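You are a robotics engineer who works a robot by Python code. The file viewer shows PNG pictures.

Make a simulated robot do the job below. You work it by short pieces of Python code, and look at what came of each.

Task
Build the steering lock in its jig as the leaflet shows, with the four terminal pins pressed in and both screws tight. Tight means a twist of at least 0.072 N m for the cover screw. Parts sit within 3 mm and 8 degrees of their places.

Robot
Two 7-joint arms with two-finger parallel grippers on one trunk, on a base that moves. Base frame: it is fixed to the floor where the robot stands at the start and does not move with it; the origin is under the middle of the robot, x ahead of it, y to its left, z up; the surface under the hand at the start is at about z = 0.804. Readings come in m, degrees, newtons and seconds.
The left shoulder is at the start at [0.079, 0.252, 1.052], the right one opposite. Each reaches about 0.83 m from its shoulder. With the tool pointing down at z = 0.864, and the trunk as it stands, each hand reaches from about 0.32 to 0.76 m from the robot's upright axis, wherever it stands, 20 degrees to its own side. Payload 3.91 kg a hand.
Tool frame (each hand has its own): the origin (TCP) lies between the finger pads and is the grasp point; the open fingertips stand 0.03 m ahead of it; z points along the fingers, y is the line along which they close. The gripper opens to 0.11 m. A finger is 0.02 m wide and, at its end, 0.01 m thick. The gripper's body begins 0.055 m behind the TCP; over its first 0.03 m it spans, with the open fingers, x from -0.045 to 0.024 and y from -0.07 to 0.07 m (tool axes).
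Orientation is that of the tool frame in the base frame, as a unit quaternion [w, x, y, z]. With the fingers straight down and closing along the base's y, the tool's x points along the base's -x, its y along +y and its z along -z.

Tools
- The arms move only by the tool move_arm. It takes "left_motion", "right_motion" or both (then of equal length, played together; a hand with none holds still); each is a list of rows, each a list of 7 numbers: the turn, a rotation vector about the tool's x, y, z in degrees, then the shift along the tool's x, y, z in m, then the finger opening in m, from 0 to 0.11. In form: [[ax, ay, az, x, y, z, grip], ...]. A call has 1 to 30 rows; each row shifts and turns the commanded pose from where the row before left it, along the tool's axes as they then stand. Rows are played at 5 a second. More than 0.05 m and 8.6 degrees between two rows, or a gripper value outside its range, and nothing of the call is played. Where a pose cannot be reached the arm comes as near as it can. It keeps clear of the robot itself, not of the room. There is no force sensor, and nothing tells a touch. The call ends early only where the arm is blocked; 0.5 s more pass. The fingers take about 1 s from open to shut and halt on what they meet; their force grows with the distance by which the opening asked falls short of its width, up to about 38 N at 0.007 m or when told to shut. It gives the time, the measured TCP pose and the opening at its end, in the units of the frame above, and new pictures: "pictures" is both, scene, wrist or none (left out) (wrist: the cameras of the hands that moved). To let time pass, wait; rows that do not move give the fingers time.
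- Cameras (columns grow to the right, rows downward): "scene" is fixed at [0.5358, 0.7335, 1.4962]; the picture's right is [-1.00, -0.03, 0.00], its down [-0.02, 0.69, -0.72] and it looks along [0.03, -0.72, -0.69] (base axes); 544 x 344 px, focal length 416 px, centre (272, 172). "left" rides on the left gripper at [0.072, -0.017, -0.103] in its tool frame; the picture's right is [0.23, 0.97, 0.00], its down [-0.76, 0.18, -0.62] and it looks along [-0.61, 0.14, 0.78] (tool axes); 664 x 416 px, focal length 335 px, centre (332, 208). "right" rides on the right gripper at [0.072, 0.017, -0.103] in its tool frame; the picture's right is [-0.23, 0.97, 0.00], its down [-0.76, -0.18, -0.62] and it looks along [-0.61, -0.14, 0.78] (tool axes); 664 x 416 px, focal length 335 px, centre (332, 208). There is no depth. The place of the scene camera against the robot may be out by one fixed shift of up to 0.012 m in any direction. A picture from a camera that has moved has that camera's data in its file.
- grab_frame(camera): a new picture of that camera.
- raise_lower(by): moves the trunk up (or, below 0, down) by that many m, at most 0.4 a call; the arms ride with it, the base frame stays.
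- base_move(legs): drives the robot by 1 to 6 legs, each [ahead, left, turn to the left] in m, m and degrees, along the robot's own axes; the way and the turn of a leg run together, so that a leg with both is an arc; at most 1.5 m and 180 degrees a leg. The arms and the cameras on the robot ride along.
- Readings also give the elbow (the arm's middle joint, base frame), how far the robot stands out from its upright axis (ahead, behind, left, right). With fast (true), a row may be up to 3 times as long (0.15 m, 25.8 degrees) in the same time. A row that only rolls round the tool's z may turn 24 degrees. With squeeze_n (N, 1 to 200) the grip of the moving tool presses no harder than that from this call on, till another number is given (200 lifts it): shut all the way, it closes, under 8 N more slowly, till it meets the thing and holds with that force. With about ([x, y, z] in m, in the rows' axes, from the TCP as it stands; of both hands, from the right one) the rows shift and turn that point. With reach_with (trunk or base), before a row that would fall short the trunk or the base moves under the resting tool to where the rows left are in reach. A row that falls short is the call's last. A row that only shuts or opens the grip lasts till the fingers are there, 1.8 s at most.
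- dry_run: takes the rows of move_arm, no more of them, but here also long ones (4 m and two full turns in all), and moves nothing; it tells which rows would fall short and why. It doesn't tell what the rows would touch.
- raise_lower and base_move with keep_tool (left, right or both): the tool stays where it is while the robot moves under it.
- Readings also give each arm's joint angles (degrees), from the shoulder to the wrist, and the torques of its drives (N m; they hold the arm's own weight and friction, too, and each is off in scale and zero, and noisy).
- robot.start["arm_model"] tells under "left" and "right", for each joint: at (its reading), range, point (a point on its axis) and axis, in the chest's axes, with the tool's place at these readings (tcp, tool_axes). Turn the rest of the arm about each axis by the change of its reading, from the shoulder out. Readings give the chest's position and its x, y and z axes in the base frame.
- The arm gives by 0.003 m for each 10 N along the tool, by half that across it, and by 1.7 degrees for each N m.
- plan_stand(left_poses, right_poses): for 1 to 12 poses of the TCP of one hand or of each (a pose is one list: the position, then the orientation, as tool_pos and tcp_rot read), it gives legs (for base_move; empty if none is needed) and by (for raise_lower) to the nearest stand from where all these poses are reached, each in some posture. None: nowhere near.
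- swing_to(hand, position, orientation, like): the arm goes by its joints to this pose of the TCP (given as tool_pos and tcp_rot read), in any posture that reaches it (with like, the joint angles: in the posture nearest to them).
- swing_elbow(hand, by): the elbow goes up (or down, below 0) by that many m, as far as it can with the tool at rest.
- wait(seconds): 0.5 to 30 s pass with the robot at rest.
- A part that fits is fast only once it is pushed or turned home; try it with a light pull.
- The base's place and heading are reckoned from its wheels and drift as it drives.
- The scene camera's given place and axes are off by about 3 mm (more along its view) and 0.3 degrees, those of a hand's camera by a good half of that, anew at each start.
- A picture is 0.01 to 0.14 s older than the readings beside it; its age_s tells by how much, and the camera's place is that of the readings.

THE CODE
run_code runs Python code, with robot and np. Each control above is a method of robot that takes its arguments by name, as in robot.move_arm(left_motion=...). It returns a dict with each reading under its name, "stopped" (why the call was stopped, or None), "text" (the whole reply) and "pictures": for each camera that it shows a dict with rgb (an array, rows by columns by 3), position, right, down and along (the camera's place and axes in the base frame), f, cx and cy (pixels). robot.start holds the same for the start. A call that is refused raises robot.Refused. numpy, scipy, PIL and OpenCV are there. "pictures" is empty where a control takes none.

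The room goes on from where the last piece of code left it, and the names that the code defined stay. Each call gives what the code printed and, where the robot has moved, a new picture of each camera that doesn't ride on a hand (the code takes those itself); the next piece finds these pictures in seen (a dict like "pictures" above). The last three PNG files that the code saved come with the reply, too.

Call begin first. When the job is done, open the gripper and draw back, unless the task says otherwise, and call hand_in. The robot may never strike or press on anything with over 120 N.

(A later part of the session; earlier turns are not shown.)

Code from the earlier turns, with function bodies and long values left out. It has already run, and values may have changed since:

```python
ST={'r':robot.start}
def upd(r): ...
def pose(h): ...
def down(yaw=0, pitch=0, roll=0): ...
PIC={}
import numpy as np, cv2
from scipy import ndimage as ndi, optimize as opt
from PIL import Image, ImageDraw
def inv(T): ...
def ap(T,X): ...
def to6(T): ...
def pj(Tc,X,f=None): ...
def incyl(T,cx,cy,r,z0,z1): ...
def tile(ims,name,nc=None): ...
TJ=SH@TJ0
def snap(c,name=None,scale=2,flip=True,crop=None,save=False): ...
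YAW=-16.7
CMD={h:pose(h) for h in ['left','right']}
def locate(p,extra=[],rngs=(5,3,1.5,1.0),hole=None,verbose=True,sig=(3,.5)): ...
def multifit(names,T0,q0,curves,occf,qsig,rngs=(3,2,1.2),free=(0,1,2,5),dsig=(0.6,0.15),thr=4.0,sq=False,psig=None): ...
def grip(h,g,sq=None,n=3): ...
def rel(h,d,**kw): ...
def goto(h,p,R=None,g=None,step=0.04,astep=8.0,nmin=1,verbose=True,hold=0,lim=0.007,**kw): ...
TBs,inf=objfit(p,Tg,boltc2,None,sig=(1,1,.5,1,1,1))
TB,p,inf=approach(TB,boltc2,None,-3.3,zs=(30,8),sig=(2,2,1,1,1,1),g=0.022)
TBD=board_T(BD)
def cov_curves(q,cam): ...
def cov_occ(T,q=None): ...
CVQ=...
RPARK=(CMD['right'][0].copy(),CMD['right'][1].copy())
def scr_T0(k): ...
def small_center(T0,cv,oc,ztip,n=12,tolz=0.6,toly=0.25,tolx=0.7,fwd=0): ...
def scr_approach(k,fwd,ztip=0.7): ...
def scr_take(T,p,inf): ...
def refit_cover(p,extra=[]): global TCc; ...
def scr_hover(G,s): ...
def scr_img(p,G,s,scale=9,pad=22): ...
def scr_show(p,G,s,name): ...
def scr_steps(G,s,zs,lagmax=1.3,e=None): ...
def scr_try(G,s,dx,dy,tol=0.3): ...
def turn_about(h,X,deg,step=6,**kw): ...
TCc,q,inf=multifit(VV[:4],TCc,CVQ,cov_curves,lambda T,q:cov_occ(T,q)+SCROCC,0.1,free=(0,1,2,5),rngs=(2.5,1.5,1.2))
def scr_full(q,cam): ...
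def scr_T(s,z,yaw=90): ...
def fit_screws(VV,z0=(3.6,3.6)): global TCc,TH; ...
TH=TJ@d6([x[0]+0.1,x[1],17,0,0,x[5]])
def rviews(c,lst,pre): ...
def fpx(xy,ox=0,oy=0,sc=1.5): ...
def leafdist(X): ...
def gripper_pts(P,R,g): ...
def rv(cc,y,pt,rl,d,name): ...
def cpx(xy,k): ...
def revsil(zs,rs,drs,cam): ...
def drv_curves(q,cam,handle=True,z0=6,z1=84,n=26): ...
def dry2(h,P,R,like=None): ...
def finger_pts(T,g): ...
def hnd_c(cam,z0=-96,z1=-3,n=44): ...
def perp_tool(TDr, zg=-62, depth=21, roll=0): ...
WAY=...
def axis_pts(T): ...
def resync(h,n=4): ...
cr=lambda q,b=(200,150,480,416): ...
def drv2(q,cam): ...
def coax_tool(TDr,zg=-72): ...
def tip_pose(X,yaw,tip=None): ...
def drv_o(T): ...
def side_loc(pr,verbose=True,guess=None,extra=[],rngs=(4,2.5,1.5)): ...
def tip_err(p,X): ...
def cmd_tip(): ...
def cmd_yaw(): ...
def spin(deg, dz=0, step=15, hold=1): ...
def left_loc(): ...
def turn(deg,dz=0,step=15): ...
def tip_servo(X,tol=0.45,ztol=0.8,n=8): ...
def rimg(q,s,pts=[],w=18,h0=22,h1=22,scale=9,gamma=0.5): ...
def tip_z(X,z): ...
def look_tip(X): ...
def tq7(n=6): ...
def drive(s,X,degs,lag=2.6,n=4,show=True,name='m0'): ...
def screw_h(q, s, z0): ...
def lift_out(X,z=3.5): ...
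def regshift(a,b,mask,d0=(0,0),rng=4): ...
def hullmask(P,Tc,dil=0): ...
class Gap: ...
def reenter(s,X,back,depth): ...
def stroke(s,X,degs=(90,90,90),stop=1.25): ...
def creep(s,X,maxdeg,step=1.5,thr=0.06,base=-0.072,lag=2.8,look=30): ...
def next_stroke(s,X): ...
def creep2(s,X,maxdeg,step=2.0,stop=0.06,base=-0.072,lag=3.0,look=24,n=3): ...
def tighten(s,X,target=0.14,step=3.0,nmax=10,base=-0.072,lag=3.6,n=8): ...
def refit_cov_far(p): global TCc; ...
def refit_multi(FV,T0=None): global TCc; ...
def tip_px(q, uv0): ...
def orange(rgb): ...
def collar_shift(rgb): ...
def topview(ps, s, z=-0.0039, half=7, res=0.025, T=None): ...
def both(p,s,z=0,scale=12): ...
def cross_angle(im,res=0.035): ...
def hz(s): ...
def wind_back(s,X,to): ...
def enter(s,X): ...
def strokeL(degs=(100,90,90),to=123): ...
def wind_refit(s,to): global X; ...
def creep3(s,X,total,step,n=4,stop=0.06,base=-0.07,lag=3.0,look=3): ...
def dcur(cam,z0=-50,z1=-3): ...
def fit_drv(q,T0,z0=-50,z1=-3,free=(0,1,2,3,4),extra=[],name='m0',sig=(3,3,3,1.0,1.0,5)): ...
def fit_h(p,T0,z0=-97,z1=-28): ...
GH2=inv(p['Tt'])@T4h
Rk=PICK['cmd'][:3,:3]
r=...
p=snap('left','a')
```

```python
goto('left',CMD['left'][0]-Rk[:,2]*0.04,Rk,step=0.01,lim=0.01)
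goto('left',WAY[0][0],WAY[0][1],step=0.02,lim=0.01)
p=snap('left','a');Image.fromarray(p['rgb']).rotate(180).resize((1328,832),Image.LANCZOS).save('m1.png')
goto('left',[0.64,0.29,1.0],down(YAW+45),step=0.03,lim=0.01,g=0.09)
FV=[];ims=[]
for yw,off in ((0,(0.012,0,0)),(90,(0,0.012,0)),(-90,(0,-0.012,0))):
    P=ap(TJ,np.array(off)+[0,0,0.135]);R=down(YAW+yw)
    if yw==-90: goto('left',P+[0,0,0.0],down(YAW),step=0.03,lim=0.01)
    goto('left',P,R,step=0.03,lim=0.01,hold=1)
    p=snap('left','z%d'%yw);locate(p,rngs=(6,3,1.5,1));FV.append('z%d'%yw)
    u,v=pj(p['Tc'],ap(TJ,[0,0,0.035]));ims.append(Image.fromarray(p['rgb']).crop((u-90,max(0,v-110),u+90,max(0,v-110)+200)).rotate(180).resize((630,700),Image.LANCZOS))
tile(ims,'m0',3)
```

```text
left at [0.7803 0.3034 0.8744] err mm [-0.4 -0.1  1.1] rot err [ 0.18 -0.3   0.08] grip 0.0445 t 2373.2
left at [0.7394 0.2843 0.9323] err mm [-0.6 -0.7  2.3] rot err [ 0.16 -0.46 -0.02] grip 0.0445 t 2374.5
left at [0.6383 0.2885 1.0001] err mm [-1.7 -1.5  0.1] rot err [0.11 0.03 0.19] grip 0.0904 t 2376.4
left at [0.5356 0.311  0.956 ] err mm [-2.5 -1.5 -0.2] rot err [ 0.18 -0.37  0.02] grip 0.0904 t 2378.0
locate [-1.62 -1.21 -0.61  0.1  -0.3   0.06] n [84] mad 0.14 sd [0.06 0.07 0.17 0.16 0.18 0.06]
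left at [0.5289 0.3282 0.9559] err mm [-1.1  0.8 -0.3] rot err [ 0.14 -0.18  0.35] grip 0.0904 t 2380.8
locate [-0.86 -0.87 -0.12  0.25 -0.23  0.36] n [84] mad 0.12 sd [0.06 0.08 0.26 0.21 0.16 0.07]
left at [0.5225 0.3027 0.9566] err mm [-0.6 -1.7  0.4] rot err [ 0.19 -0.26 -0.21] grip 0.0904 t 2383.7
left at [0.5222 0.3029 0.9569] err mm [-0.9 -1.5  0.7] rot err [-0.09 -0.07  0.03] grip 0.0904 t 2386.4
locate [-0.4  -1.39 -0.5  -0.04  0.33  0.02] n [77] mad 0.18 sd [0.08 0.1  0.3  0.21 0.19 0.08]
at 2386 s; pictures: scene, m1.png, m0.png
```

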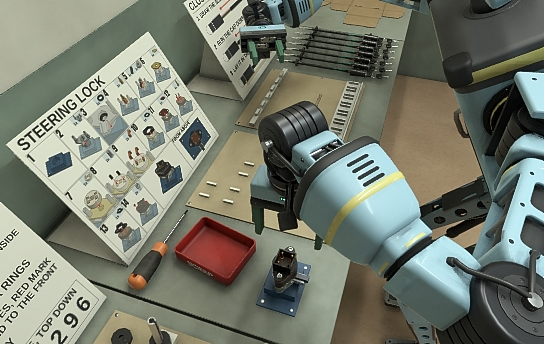

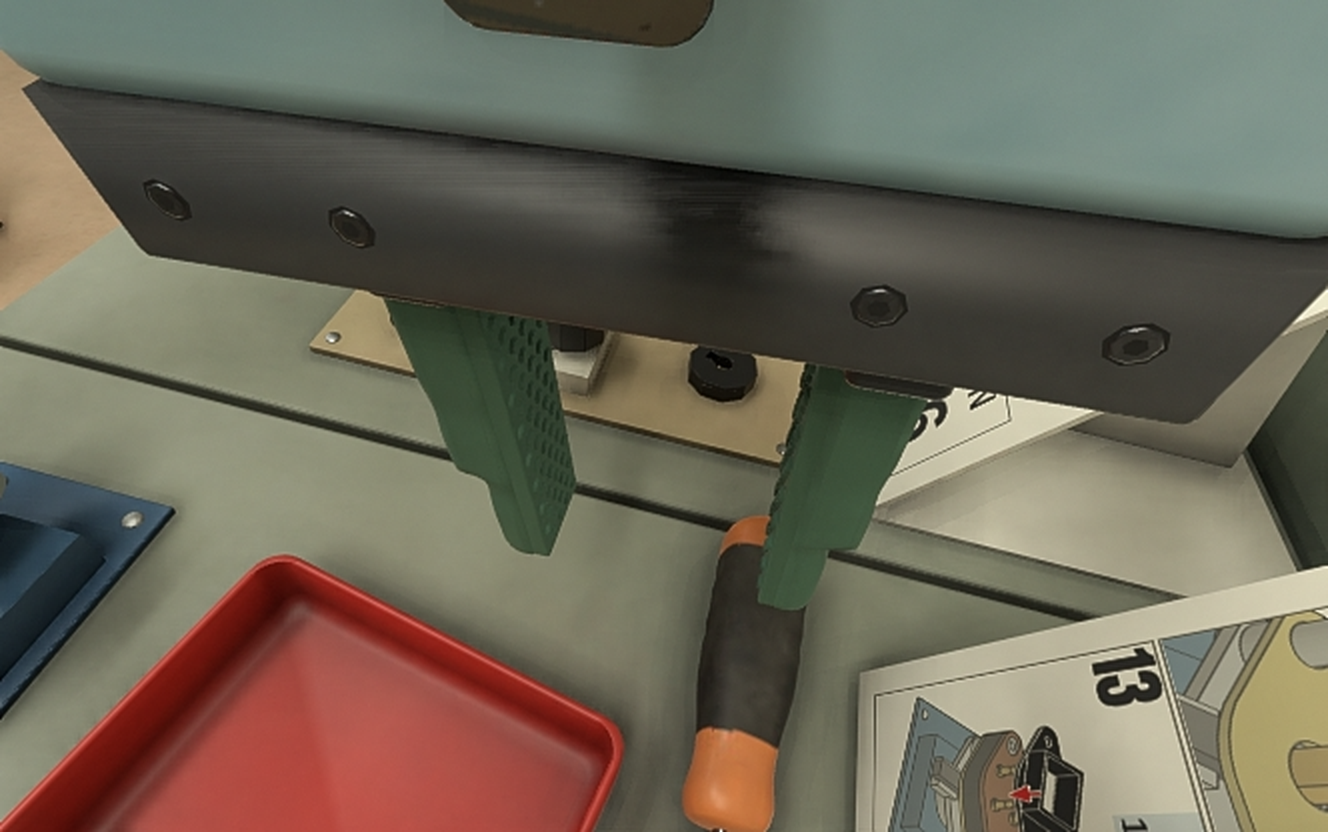

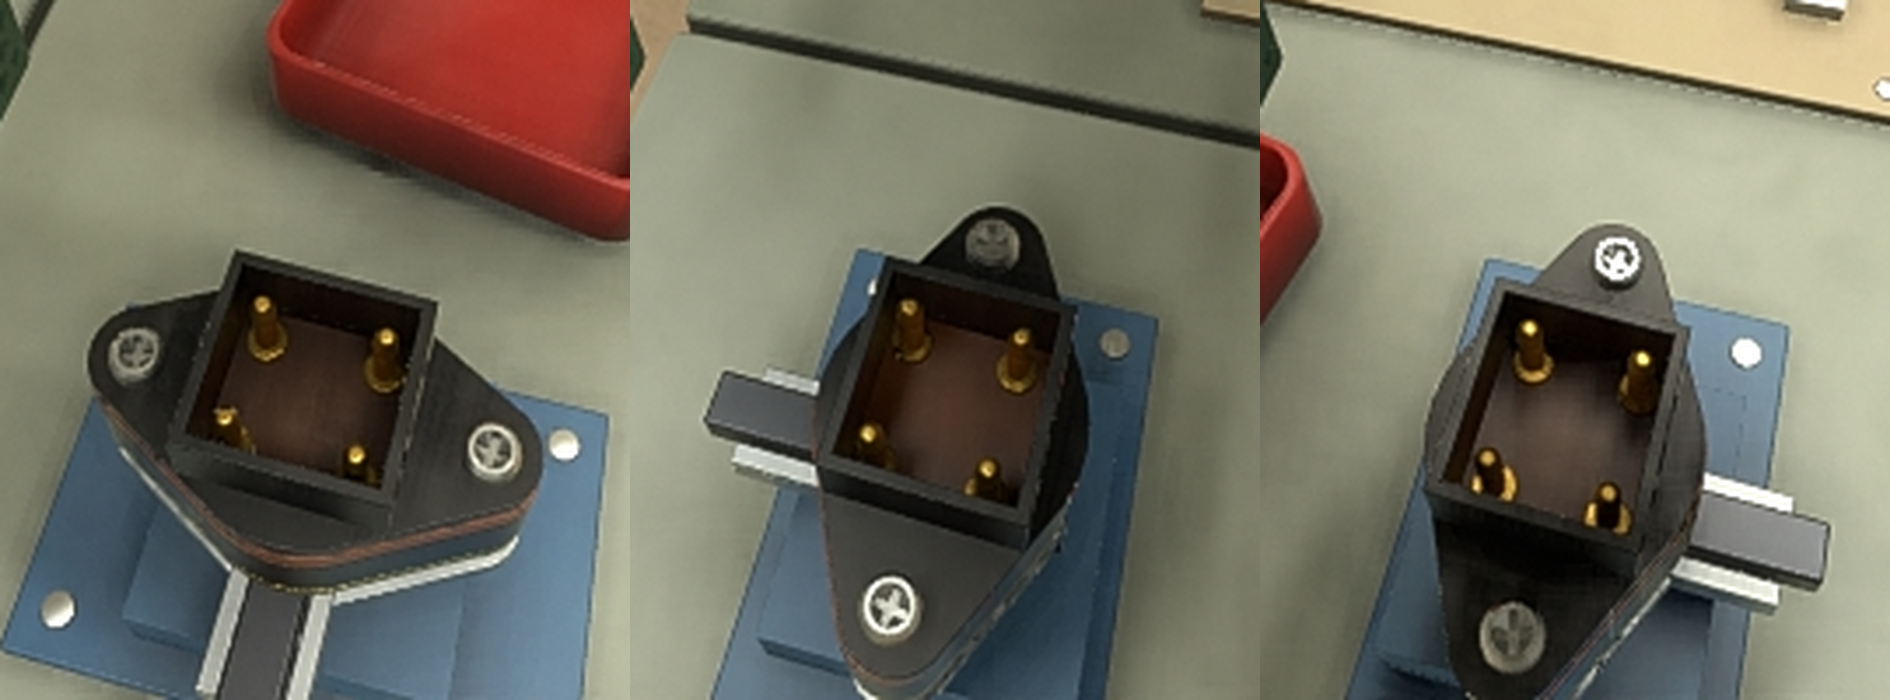

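```python
T_old=TCc.copy()
occ=lambda T,q:cov_occ(T,q)+[incyl(T,0,s*29,5,0,4.6) for s in(1,-1)]
T,q_,inf=multifit(FV,TCc,CVQ,cov_curves,occ,0.03,free=range(6),rngs=(3,2,1.2),psig=[2,2,0.7,1.5,1.5,3])
print('cover in TJ',np.round(to6(inv(TJ)@T),2));TCf=T
print('TH in TJ',np.round(to6(inv(TJ)@TH),2))
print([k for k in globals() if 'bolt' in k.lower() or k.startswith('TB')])
for k in PIC:
    p=PIC[k]
    if 'inf' in p and p.get('hand')=='left':
        c=ap(inv(TJ),p['Tc'][:3,3])*1e3;uv=pj(p['Tc'],ap(TH,np.array([[-0.045,0,0.006]])))[0]
        if 10<uv[0]<650 and 5<uv[1]<200: print(k,np.round(c),np.round(uv),end=' | ')
```

```text
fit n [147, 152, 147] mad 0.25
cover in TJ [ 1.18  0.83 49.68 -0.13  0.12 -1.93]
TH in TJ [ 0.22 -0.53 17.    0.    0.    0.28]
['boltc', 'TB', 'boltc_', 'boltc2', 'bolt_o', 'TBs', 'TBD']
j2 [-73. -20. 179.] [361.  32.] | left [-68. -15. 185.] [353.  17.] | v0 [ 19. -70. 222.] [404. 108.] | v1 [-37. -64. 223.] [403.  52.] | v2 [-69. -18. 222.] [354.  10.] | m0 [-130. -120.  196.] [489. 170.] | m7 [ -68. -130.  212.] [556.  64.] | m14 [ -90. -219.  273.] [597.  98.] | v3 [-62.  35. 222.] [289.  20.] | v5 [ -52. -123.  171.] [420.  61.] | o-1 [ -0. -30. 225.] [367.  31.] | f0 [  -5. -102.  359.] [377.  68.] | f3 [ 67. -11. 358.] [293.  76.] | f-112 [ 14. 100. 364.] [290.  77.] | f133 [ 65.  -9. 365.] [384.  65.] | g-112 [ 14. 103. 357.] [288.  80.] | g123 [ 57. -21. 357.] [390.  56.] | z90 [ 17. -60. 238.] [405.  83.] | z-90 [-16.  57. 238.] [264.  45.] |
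at 2386 s; pictures: none, as the robot has not moved
```

```python
print('TB',np.round(to6(inv(TH)@TB),2),'TBs',np.round(to6(inv(TH)@TBs),2),'TBD',np.round(to6(inv(TH)@TBD),2) if np.shape(TBD)==(4,4) else TBD)
def rect_view(p,z,x0=-52,x1=-10,y0=-14,y1=14,res=0.08):
    gx=np.arange(x0,x1,res);gy=np.arange(y1,y0,-res);B,A=np.meshgrid(gy,gx,indexing='ij')
    W=ap(TH,np.stack([A.ravel(),B.ravel(),np.full(A.size,z)],1)*1e-3);uv=pj(p['Tc'],W)
    a=np.stack([ndi.map_coordinates(p['rgb'][...,c].astype(float),[uv[:,1]-0.5,uv[:,0]-0.5],order=3) for c in range(3)],1)
    im=Image.fromarray(np.clip(a,0,255).astype(np.uint8).reshape(len(gy),len(gx),3))
    from PIL import ImageDraw
    d=ImageDraw.Draw(im)
    for x in range(x0+2,x1,5): d.line([((x-x0)/res,0),((x-x0)/res,12)],fill='red');d.text(((x-x0)/res+2,12),str(x),fill='red')
    return im
tile([rect_view(PIC[k],7) for k in ('j2','v0','v1','o-1','z90','z-90')],'m0',3)
```

```text
TB [-90.16 -60.02 -31.68   0.     0.     4.07] TBs [-30.36   0.84   7.17   0.     0.    -0.66] TBD [ -0.21   0.53 -33.82   0.     0.    -0.37]
at 2386 s; pictures: m0.png
```

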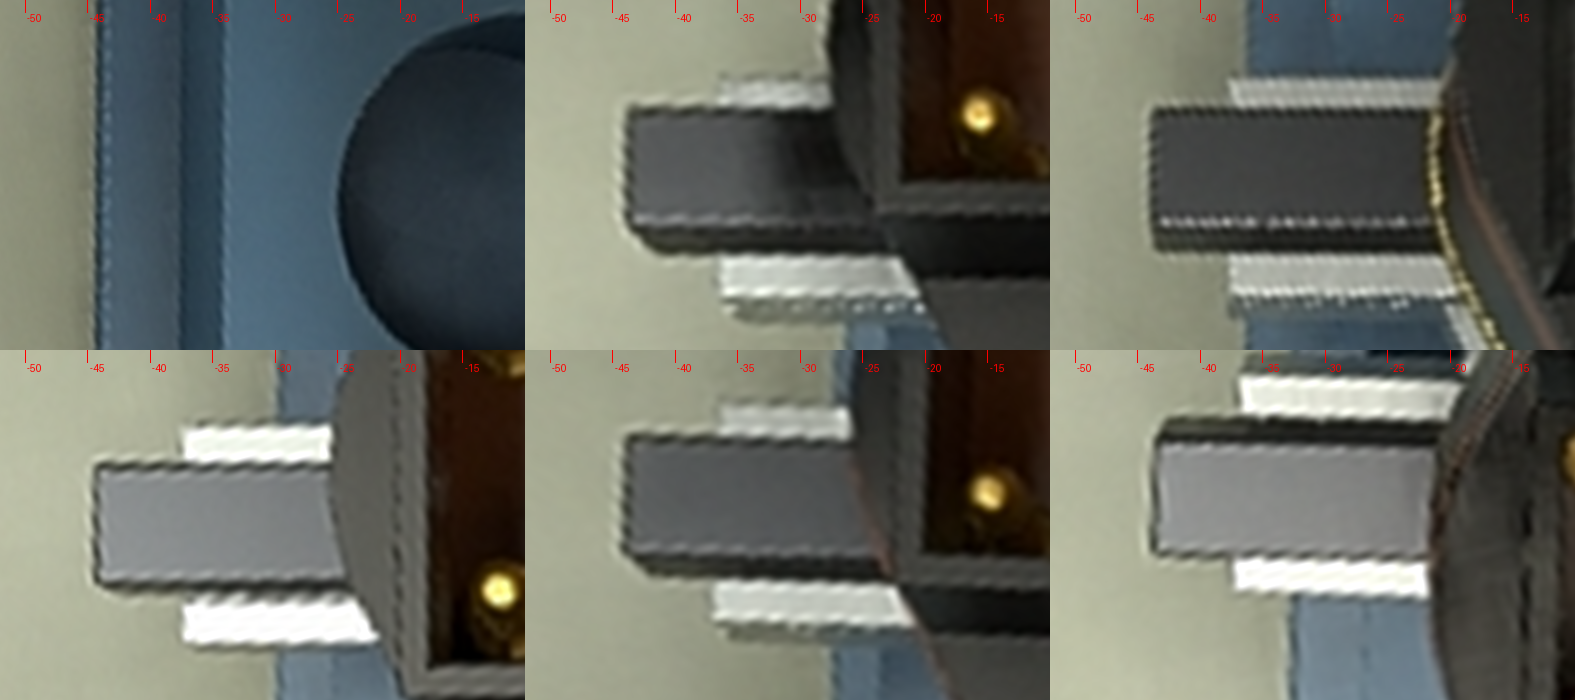

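```python
import os,glob
print(os.getcwd());print([(os.path.basename(f),Image.open(f).size) for f in sorted(glob.glob('*.png'))])
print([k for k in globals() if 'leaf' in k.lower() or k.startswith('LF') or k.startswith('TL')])
print(list(PIC.keys()))
```

```text
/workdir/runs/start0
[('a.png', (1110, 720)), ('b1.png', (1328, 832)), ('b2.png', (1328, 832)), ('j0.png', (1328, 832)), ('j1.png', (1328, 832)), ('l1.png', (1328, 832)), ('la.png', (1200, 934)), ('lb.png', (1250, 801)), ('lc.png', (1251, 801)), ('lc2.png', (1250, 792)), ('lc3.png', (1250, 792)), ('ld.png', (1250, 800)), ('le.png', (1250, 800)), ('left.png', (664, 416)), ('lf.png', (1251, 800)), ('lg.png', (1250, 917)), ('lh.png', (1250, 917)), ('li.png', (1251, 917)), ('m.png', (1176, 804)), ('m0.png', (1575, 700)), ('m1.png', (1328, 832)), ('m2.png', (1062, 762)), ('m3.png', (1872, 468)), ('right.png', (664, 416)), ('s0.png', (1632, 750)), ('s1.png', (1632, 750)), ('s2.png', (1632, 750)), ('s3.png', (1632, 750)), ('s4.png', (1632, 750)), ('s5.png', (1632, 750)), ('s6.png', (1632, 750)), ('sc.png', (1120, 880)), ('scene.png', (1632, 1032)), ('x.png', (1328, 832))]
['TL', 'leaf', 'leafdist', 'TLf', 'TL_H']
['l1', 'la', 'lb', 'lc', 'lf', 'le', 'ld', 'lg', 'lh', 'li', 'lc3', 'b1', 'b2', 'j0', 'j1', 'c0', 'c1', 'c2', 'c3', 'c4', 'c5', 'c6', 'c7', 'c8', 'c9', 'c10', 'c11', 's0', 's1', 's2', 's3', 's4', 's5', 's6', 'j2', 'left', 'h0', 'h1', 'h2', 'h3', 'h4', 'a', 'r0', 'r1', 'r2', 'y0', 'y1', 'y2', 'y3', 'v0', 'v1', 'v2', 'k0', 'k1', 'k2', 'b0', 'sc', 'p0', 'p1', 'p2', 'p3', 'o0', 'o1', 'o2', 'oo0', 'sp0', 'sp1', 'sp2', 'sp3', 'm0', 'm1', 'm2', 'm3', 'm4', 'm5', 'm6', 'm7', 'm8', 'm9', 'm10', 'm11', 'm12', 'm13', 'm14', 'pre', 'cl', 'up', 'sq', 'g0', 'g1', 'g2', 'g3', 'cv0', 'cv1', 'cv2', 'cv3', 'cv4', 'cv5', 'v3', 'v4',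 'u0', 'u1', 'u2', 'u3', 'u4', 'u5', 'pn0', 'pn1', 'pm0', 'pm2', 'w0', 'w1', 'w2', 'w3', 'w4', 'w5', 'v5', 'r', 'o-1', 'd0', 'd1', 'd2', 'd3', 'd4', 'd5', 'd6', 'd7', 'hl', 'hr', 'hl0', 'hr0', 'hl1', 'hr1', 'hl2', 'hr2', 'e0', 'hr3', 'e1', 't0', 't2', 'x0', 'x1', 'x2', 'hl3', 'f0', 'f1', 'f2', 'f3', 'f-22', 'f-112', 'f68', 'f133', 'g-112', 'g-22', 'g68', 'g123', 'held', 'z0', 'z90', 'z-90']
at 2386 s; pictures: none, as the robot has not moved
```

View /workdir/runs/start0/li.png

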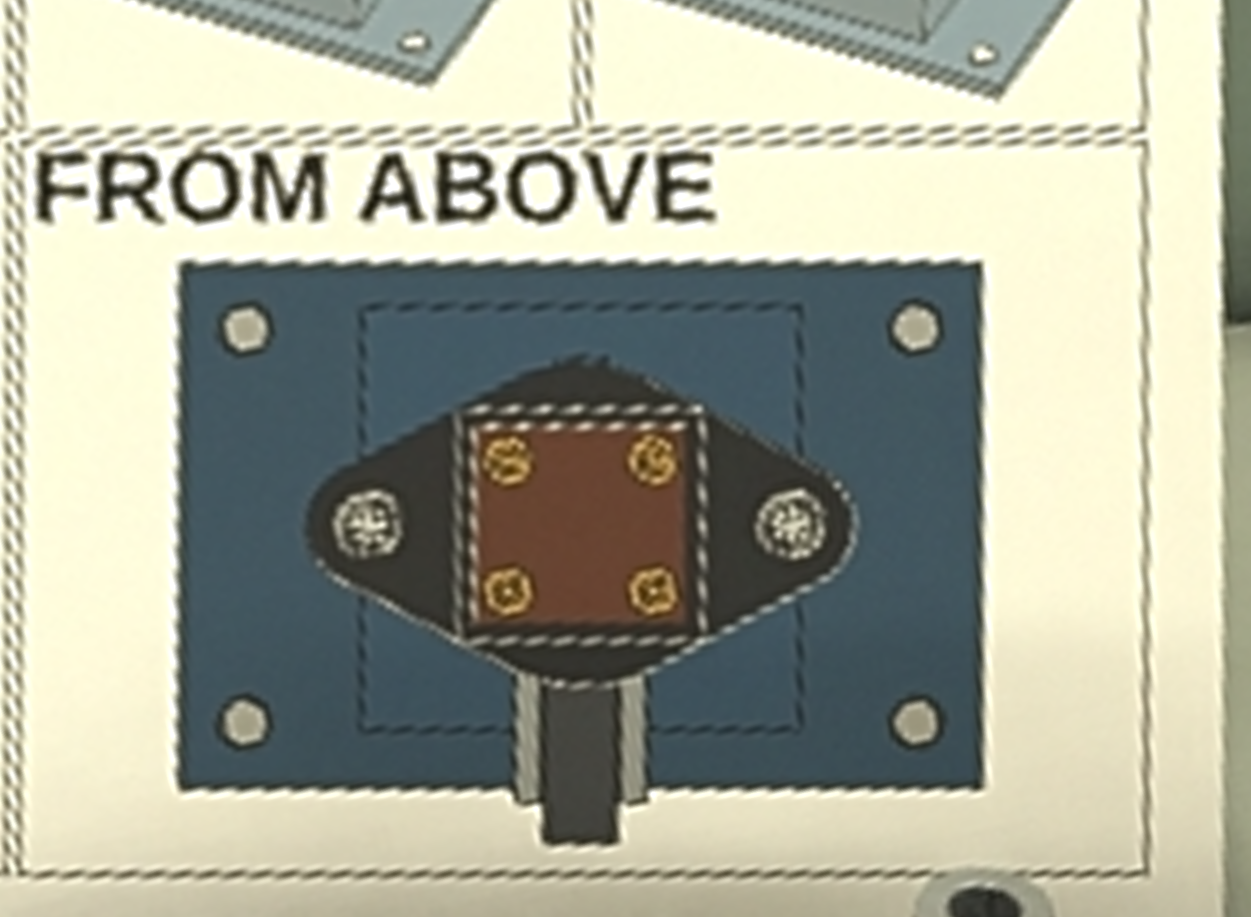

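View /workdir/runs/start0/la.png

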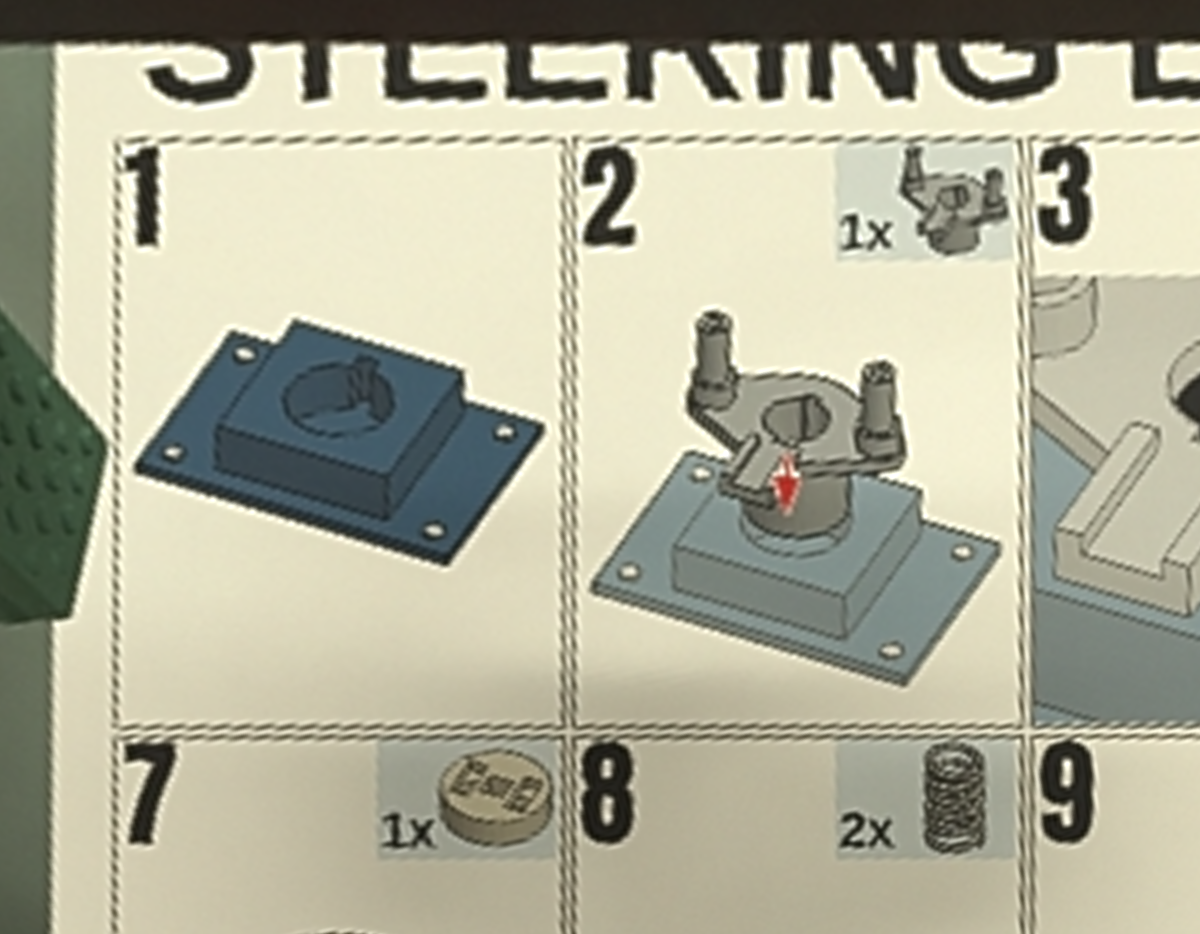

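```python
goto('left',ap(TJ,[0,0,0.16]),down(YAW),step=0.03,lim=0.01)
best=None
for az,pit,el in ((0,38,24),(-15,38,24),(-30,38,24),(-45,38,24)):
    R=down(YAW+az,pit);d=np.array([np.cos(np.radians(YAW+az))*np.cos(np.radians(el)),np.sin(np.radians(YAW+az))*np.cos(np.radians(el)),-np.sin(np.radians(el))])
    cam=TCf[:3,3]+[0,0,0.004]-d*0.235;P=cam-R@np.array([0.072,-0.017,-0.103]);t=dry2('left',P,R)
    print(az,np.round(ap(inv(TJ),P)*1e3),np.round(ap(inv(TJ),P+R[:,2]*0.03)*1e3),t)
    if t=='OK' and best is None:best=(P,R)
if best:
    P,R=best;goto('left',P+[0,0,0.03],R,step=0.02,astep=5,lim=0.01);goto('left',P,R,step=0.02,lim=0.01,hold=1)
    p=snap('left','side');u,v=pj(p['Tc'],ap(TJ,[0,0,0.035]))
    a=np.asarray(Image.fromarray(p['rgb']).crop((u-90,max(0,v-75),u+90,max(0,v-75)+150)).rotate(180).resize((1260,1050),Image.LANCZOS))
    Image.fromarray((255*(a/255)**0.7).astype(np.uint8)).save('m0.png')
```

```text
left at [0.5269 0.3153 0.9812] err mm [ 0.3 -0.6 -0. ] rot err [-0.02 -0.11  0.15] grip 0.0904 t 2389.2
0 [-93.  18. 112.] [-75.  18.  89.] (row 3: joint 4 at its end (1 is at the shoulder); short by 0.016 m and 6.0 degrees; the last pose is in reach with the trunk moved by 0.1 m; with rea
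-15 [-86.  42. 112.] [-68.  37.  89.] OK
-30 [-72.  63. 112.] [-56.  54.  89.] OK
-45 [-54.  80. 112.] [-41.  67.  89.] OK
left at [0.4552 0.3805 0.9639] err mm [-1.3 -0.   0.2] rot err [ 0.1  -0.37  0.11] grip 0.0904 t 2391.5
left at [0.4548 0.3804 0.9331] err mm [-1.7 -0.1 -0.6] rot err [ 0.13 -0.26  0.1 ] grip 0.0904 t 2392.2
at 2392 s; pictures: scene, m0.png
```

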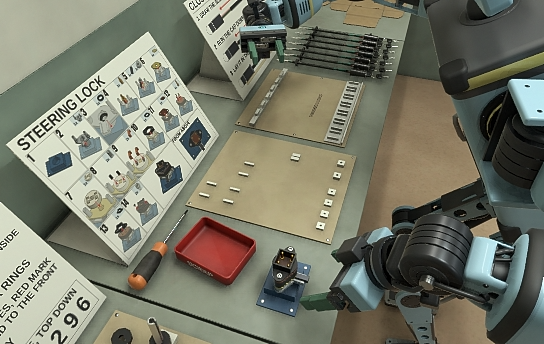

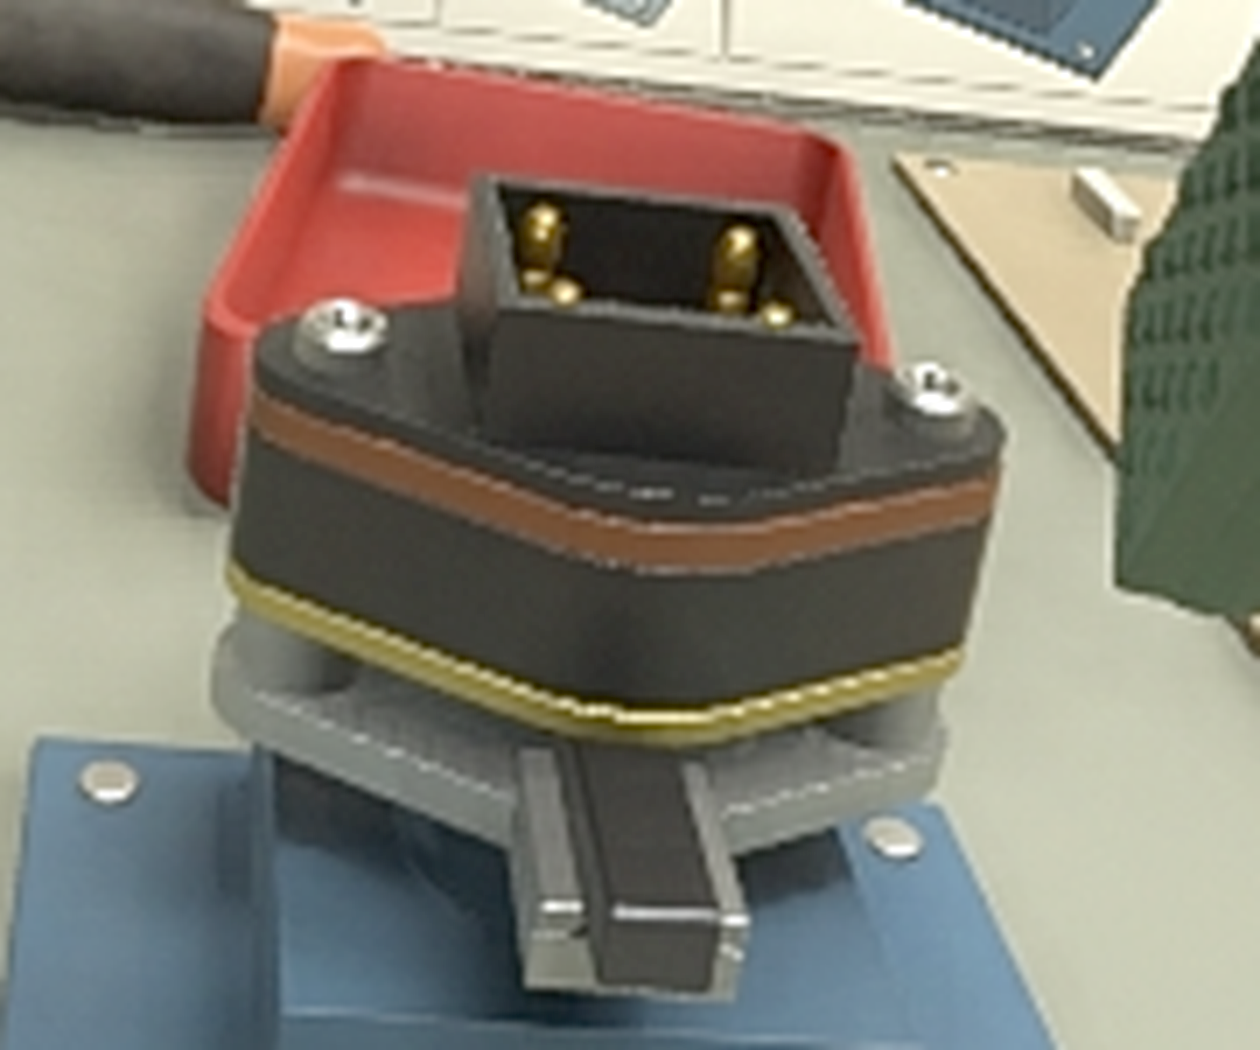

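```python
goto('left',CMD['left'][0]+[0,0.02,0.08],step=0.03,lim=0.012)
P=np.array([0.45,0.40,1.10]);R=down(0,0);print(dry2('left',P,R))
goto('left',P,R,step=0.03,astep=5,lim=0.012,g=0.11)
goto('right',CMD['right'][0]+[0,-0.02,0.07],step=0.03,lim=0.012,g=0.11)
t=dry2('right',*RPARK);print(t)
if t=='OK': goto('right',RPARK[0],RPARK[1],step=0.03,astep=6,lim=0.012)
upd(robot.wait(seconds=2))
s=robot.grab_frame(camera='scene')['pictures']['scene']['rgb'];s0=robot.start['pictures']['scene']['rgb']
tile([Image.fromarray(a).resize((979,619),Image.LANCZOS) for a in (s0,s)],'m0',2)
Image.fromarray(np.clip(np.abs(s.astype(int)-s0)*3,0,255).astype(np.uint8)).resize((1088,688)).save('m1.png')
print(ST['r']['left_grip_width'],ST['r']['right_grip_width'])
```

```text
left at [0.455  0.3985 1.0141] err mm [-1.5 -2.   0.4] rot err [ 0.13 -0.26  0.1 ] grip 0.0904 t 2393.1
OK
left at [0.4499 0.3985 1.1009] err mm [-0.1 -1.5  0.9] rot err [ 0.34 -0.23 -0.11] grip 0.11 t 2396.3
right at [ 0.579  -0.1797  1.0845] err mm [ 1.2 -2.1 -0.5] rot err [ 0.1   0.12 -0.13] grip 0.1101 t 2397.3
OK
right at [ 0.431  -0.1911  1.1234] err mm [-0.7  0.2  0. ] rot err [ 0.11 -0.01  0.  ] grip 0.1101 t 2401.5
0.11 0.1101
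at 2403 s; pictures: scene, m0.png, m1.png
```

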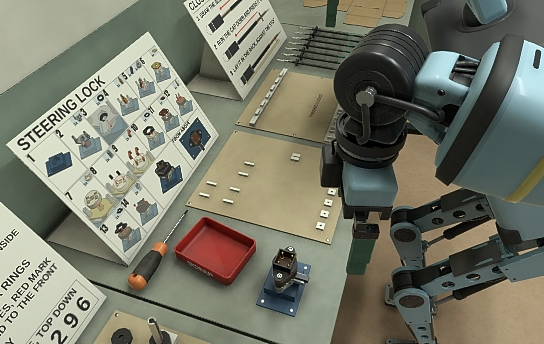

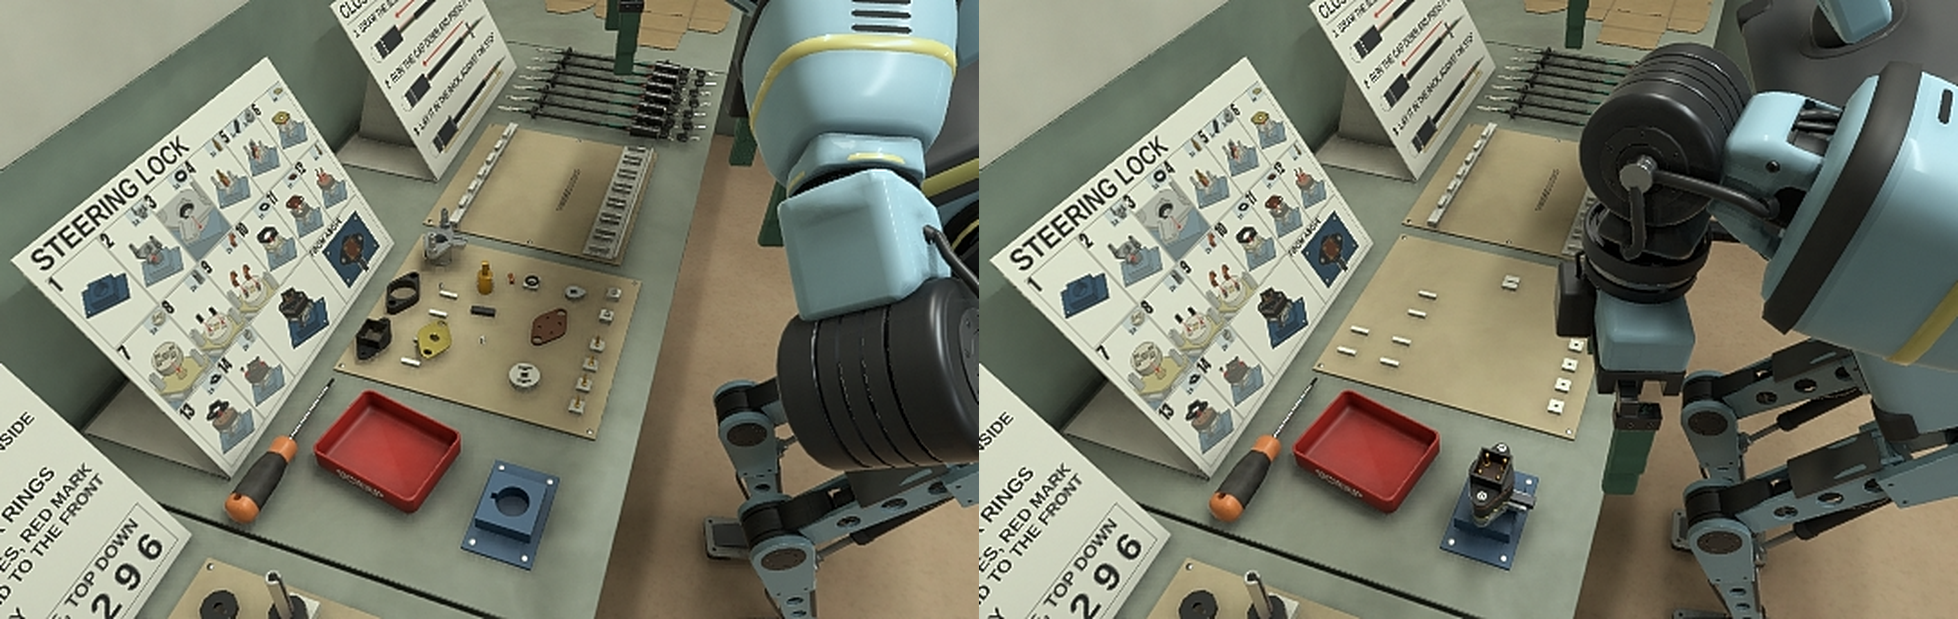

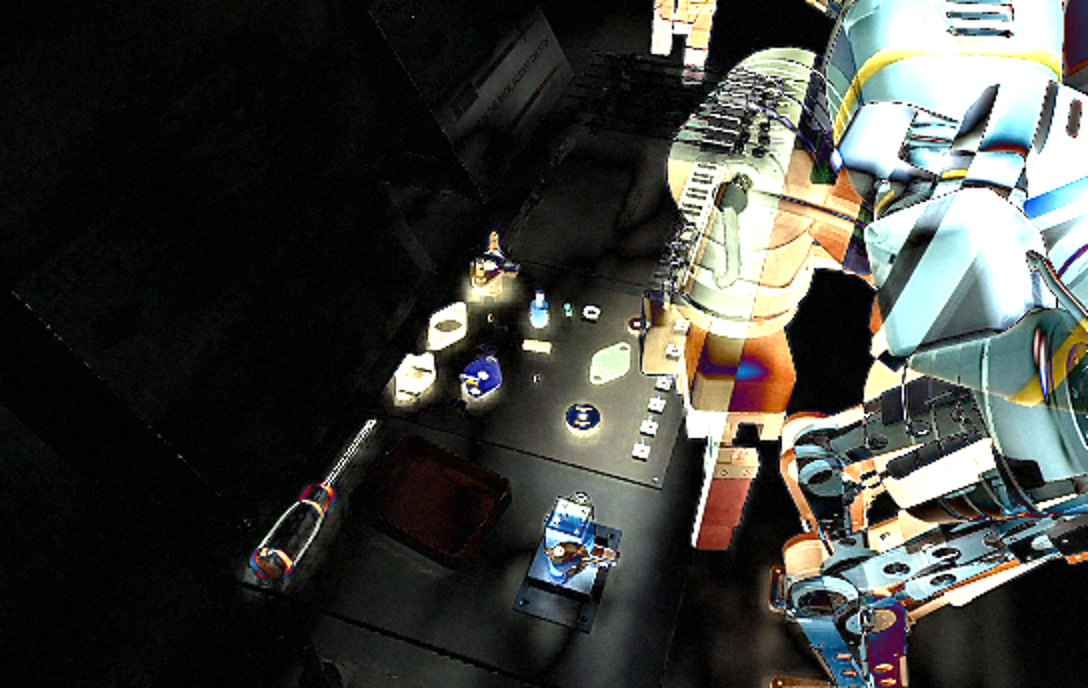

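Request:
hand_in()

```text
Handed in.
```

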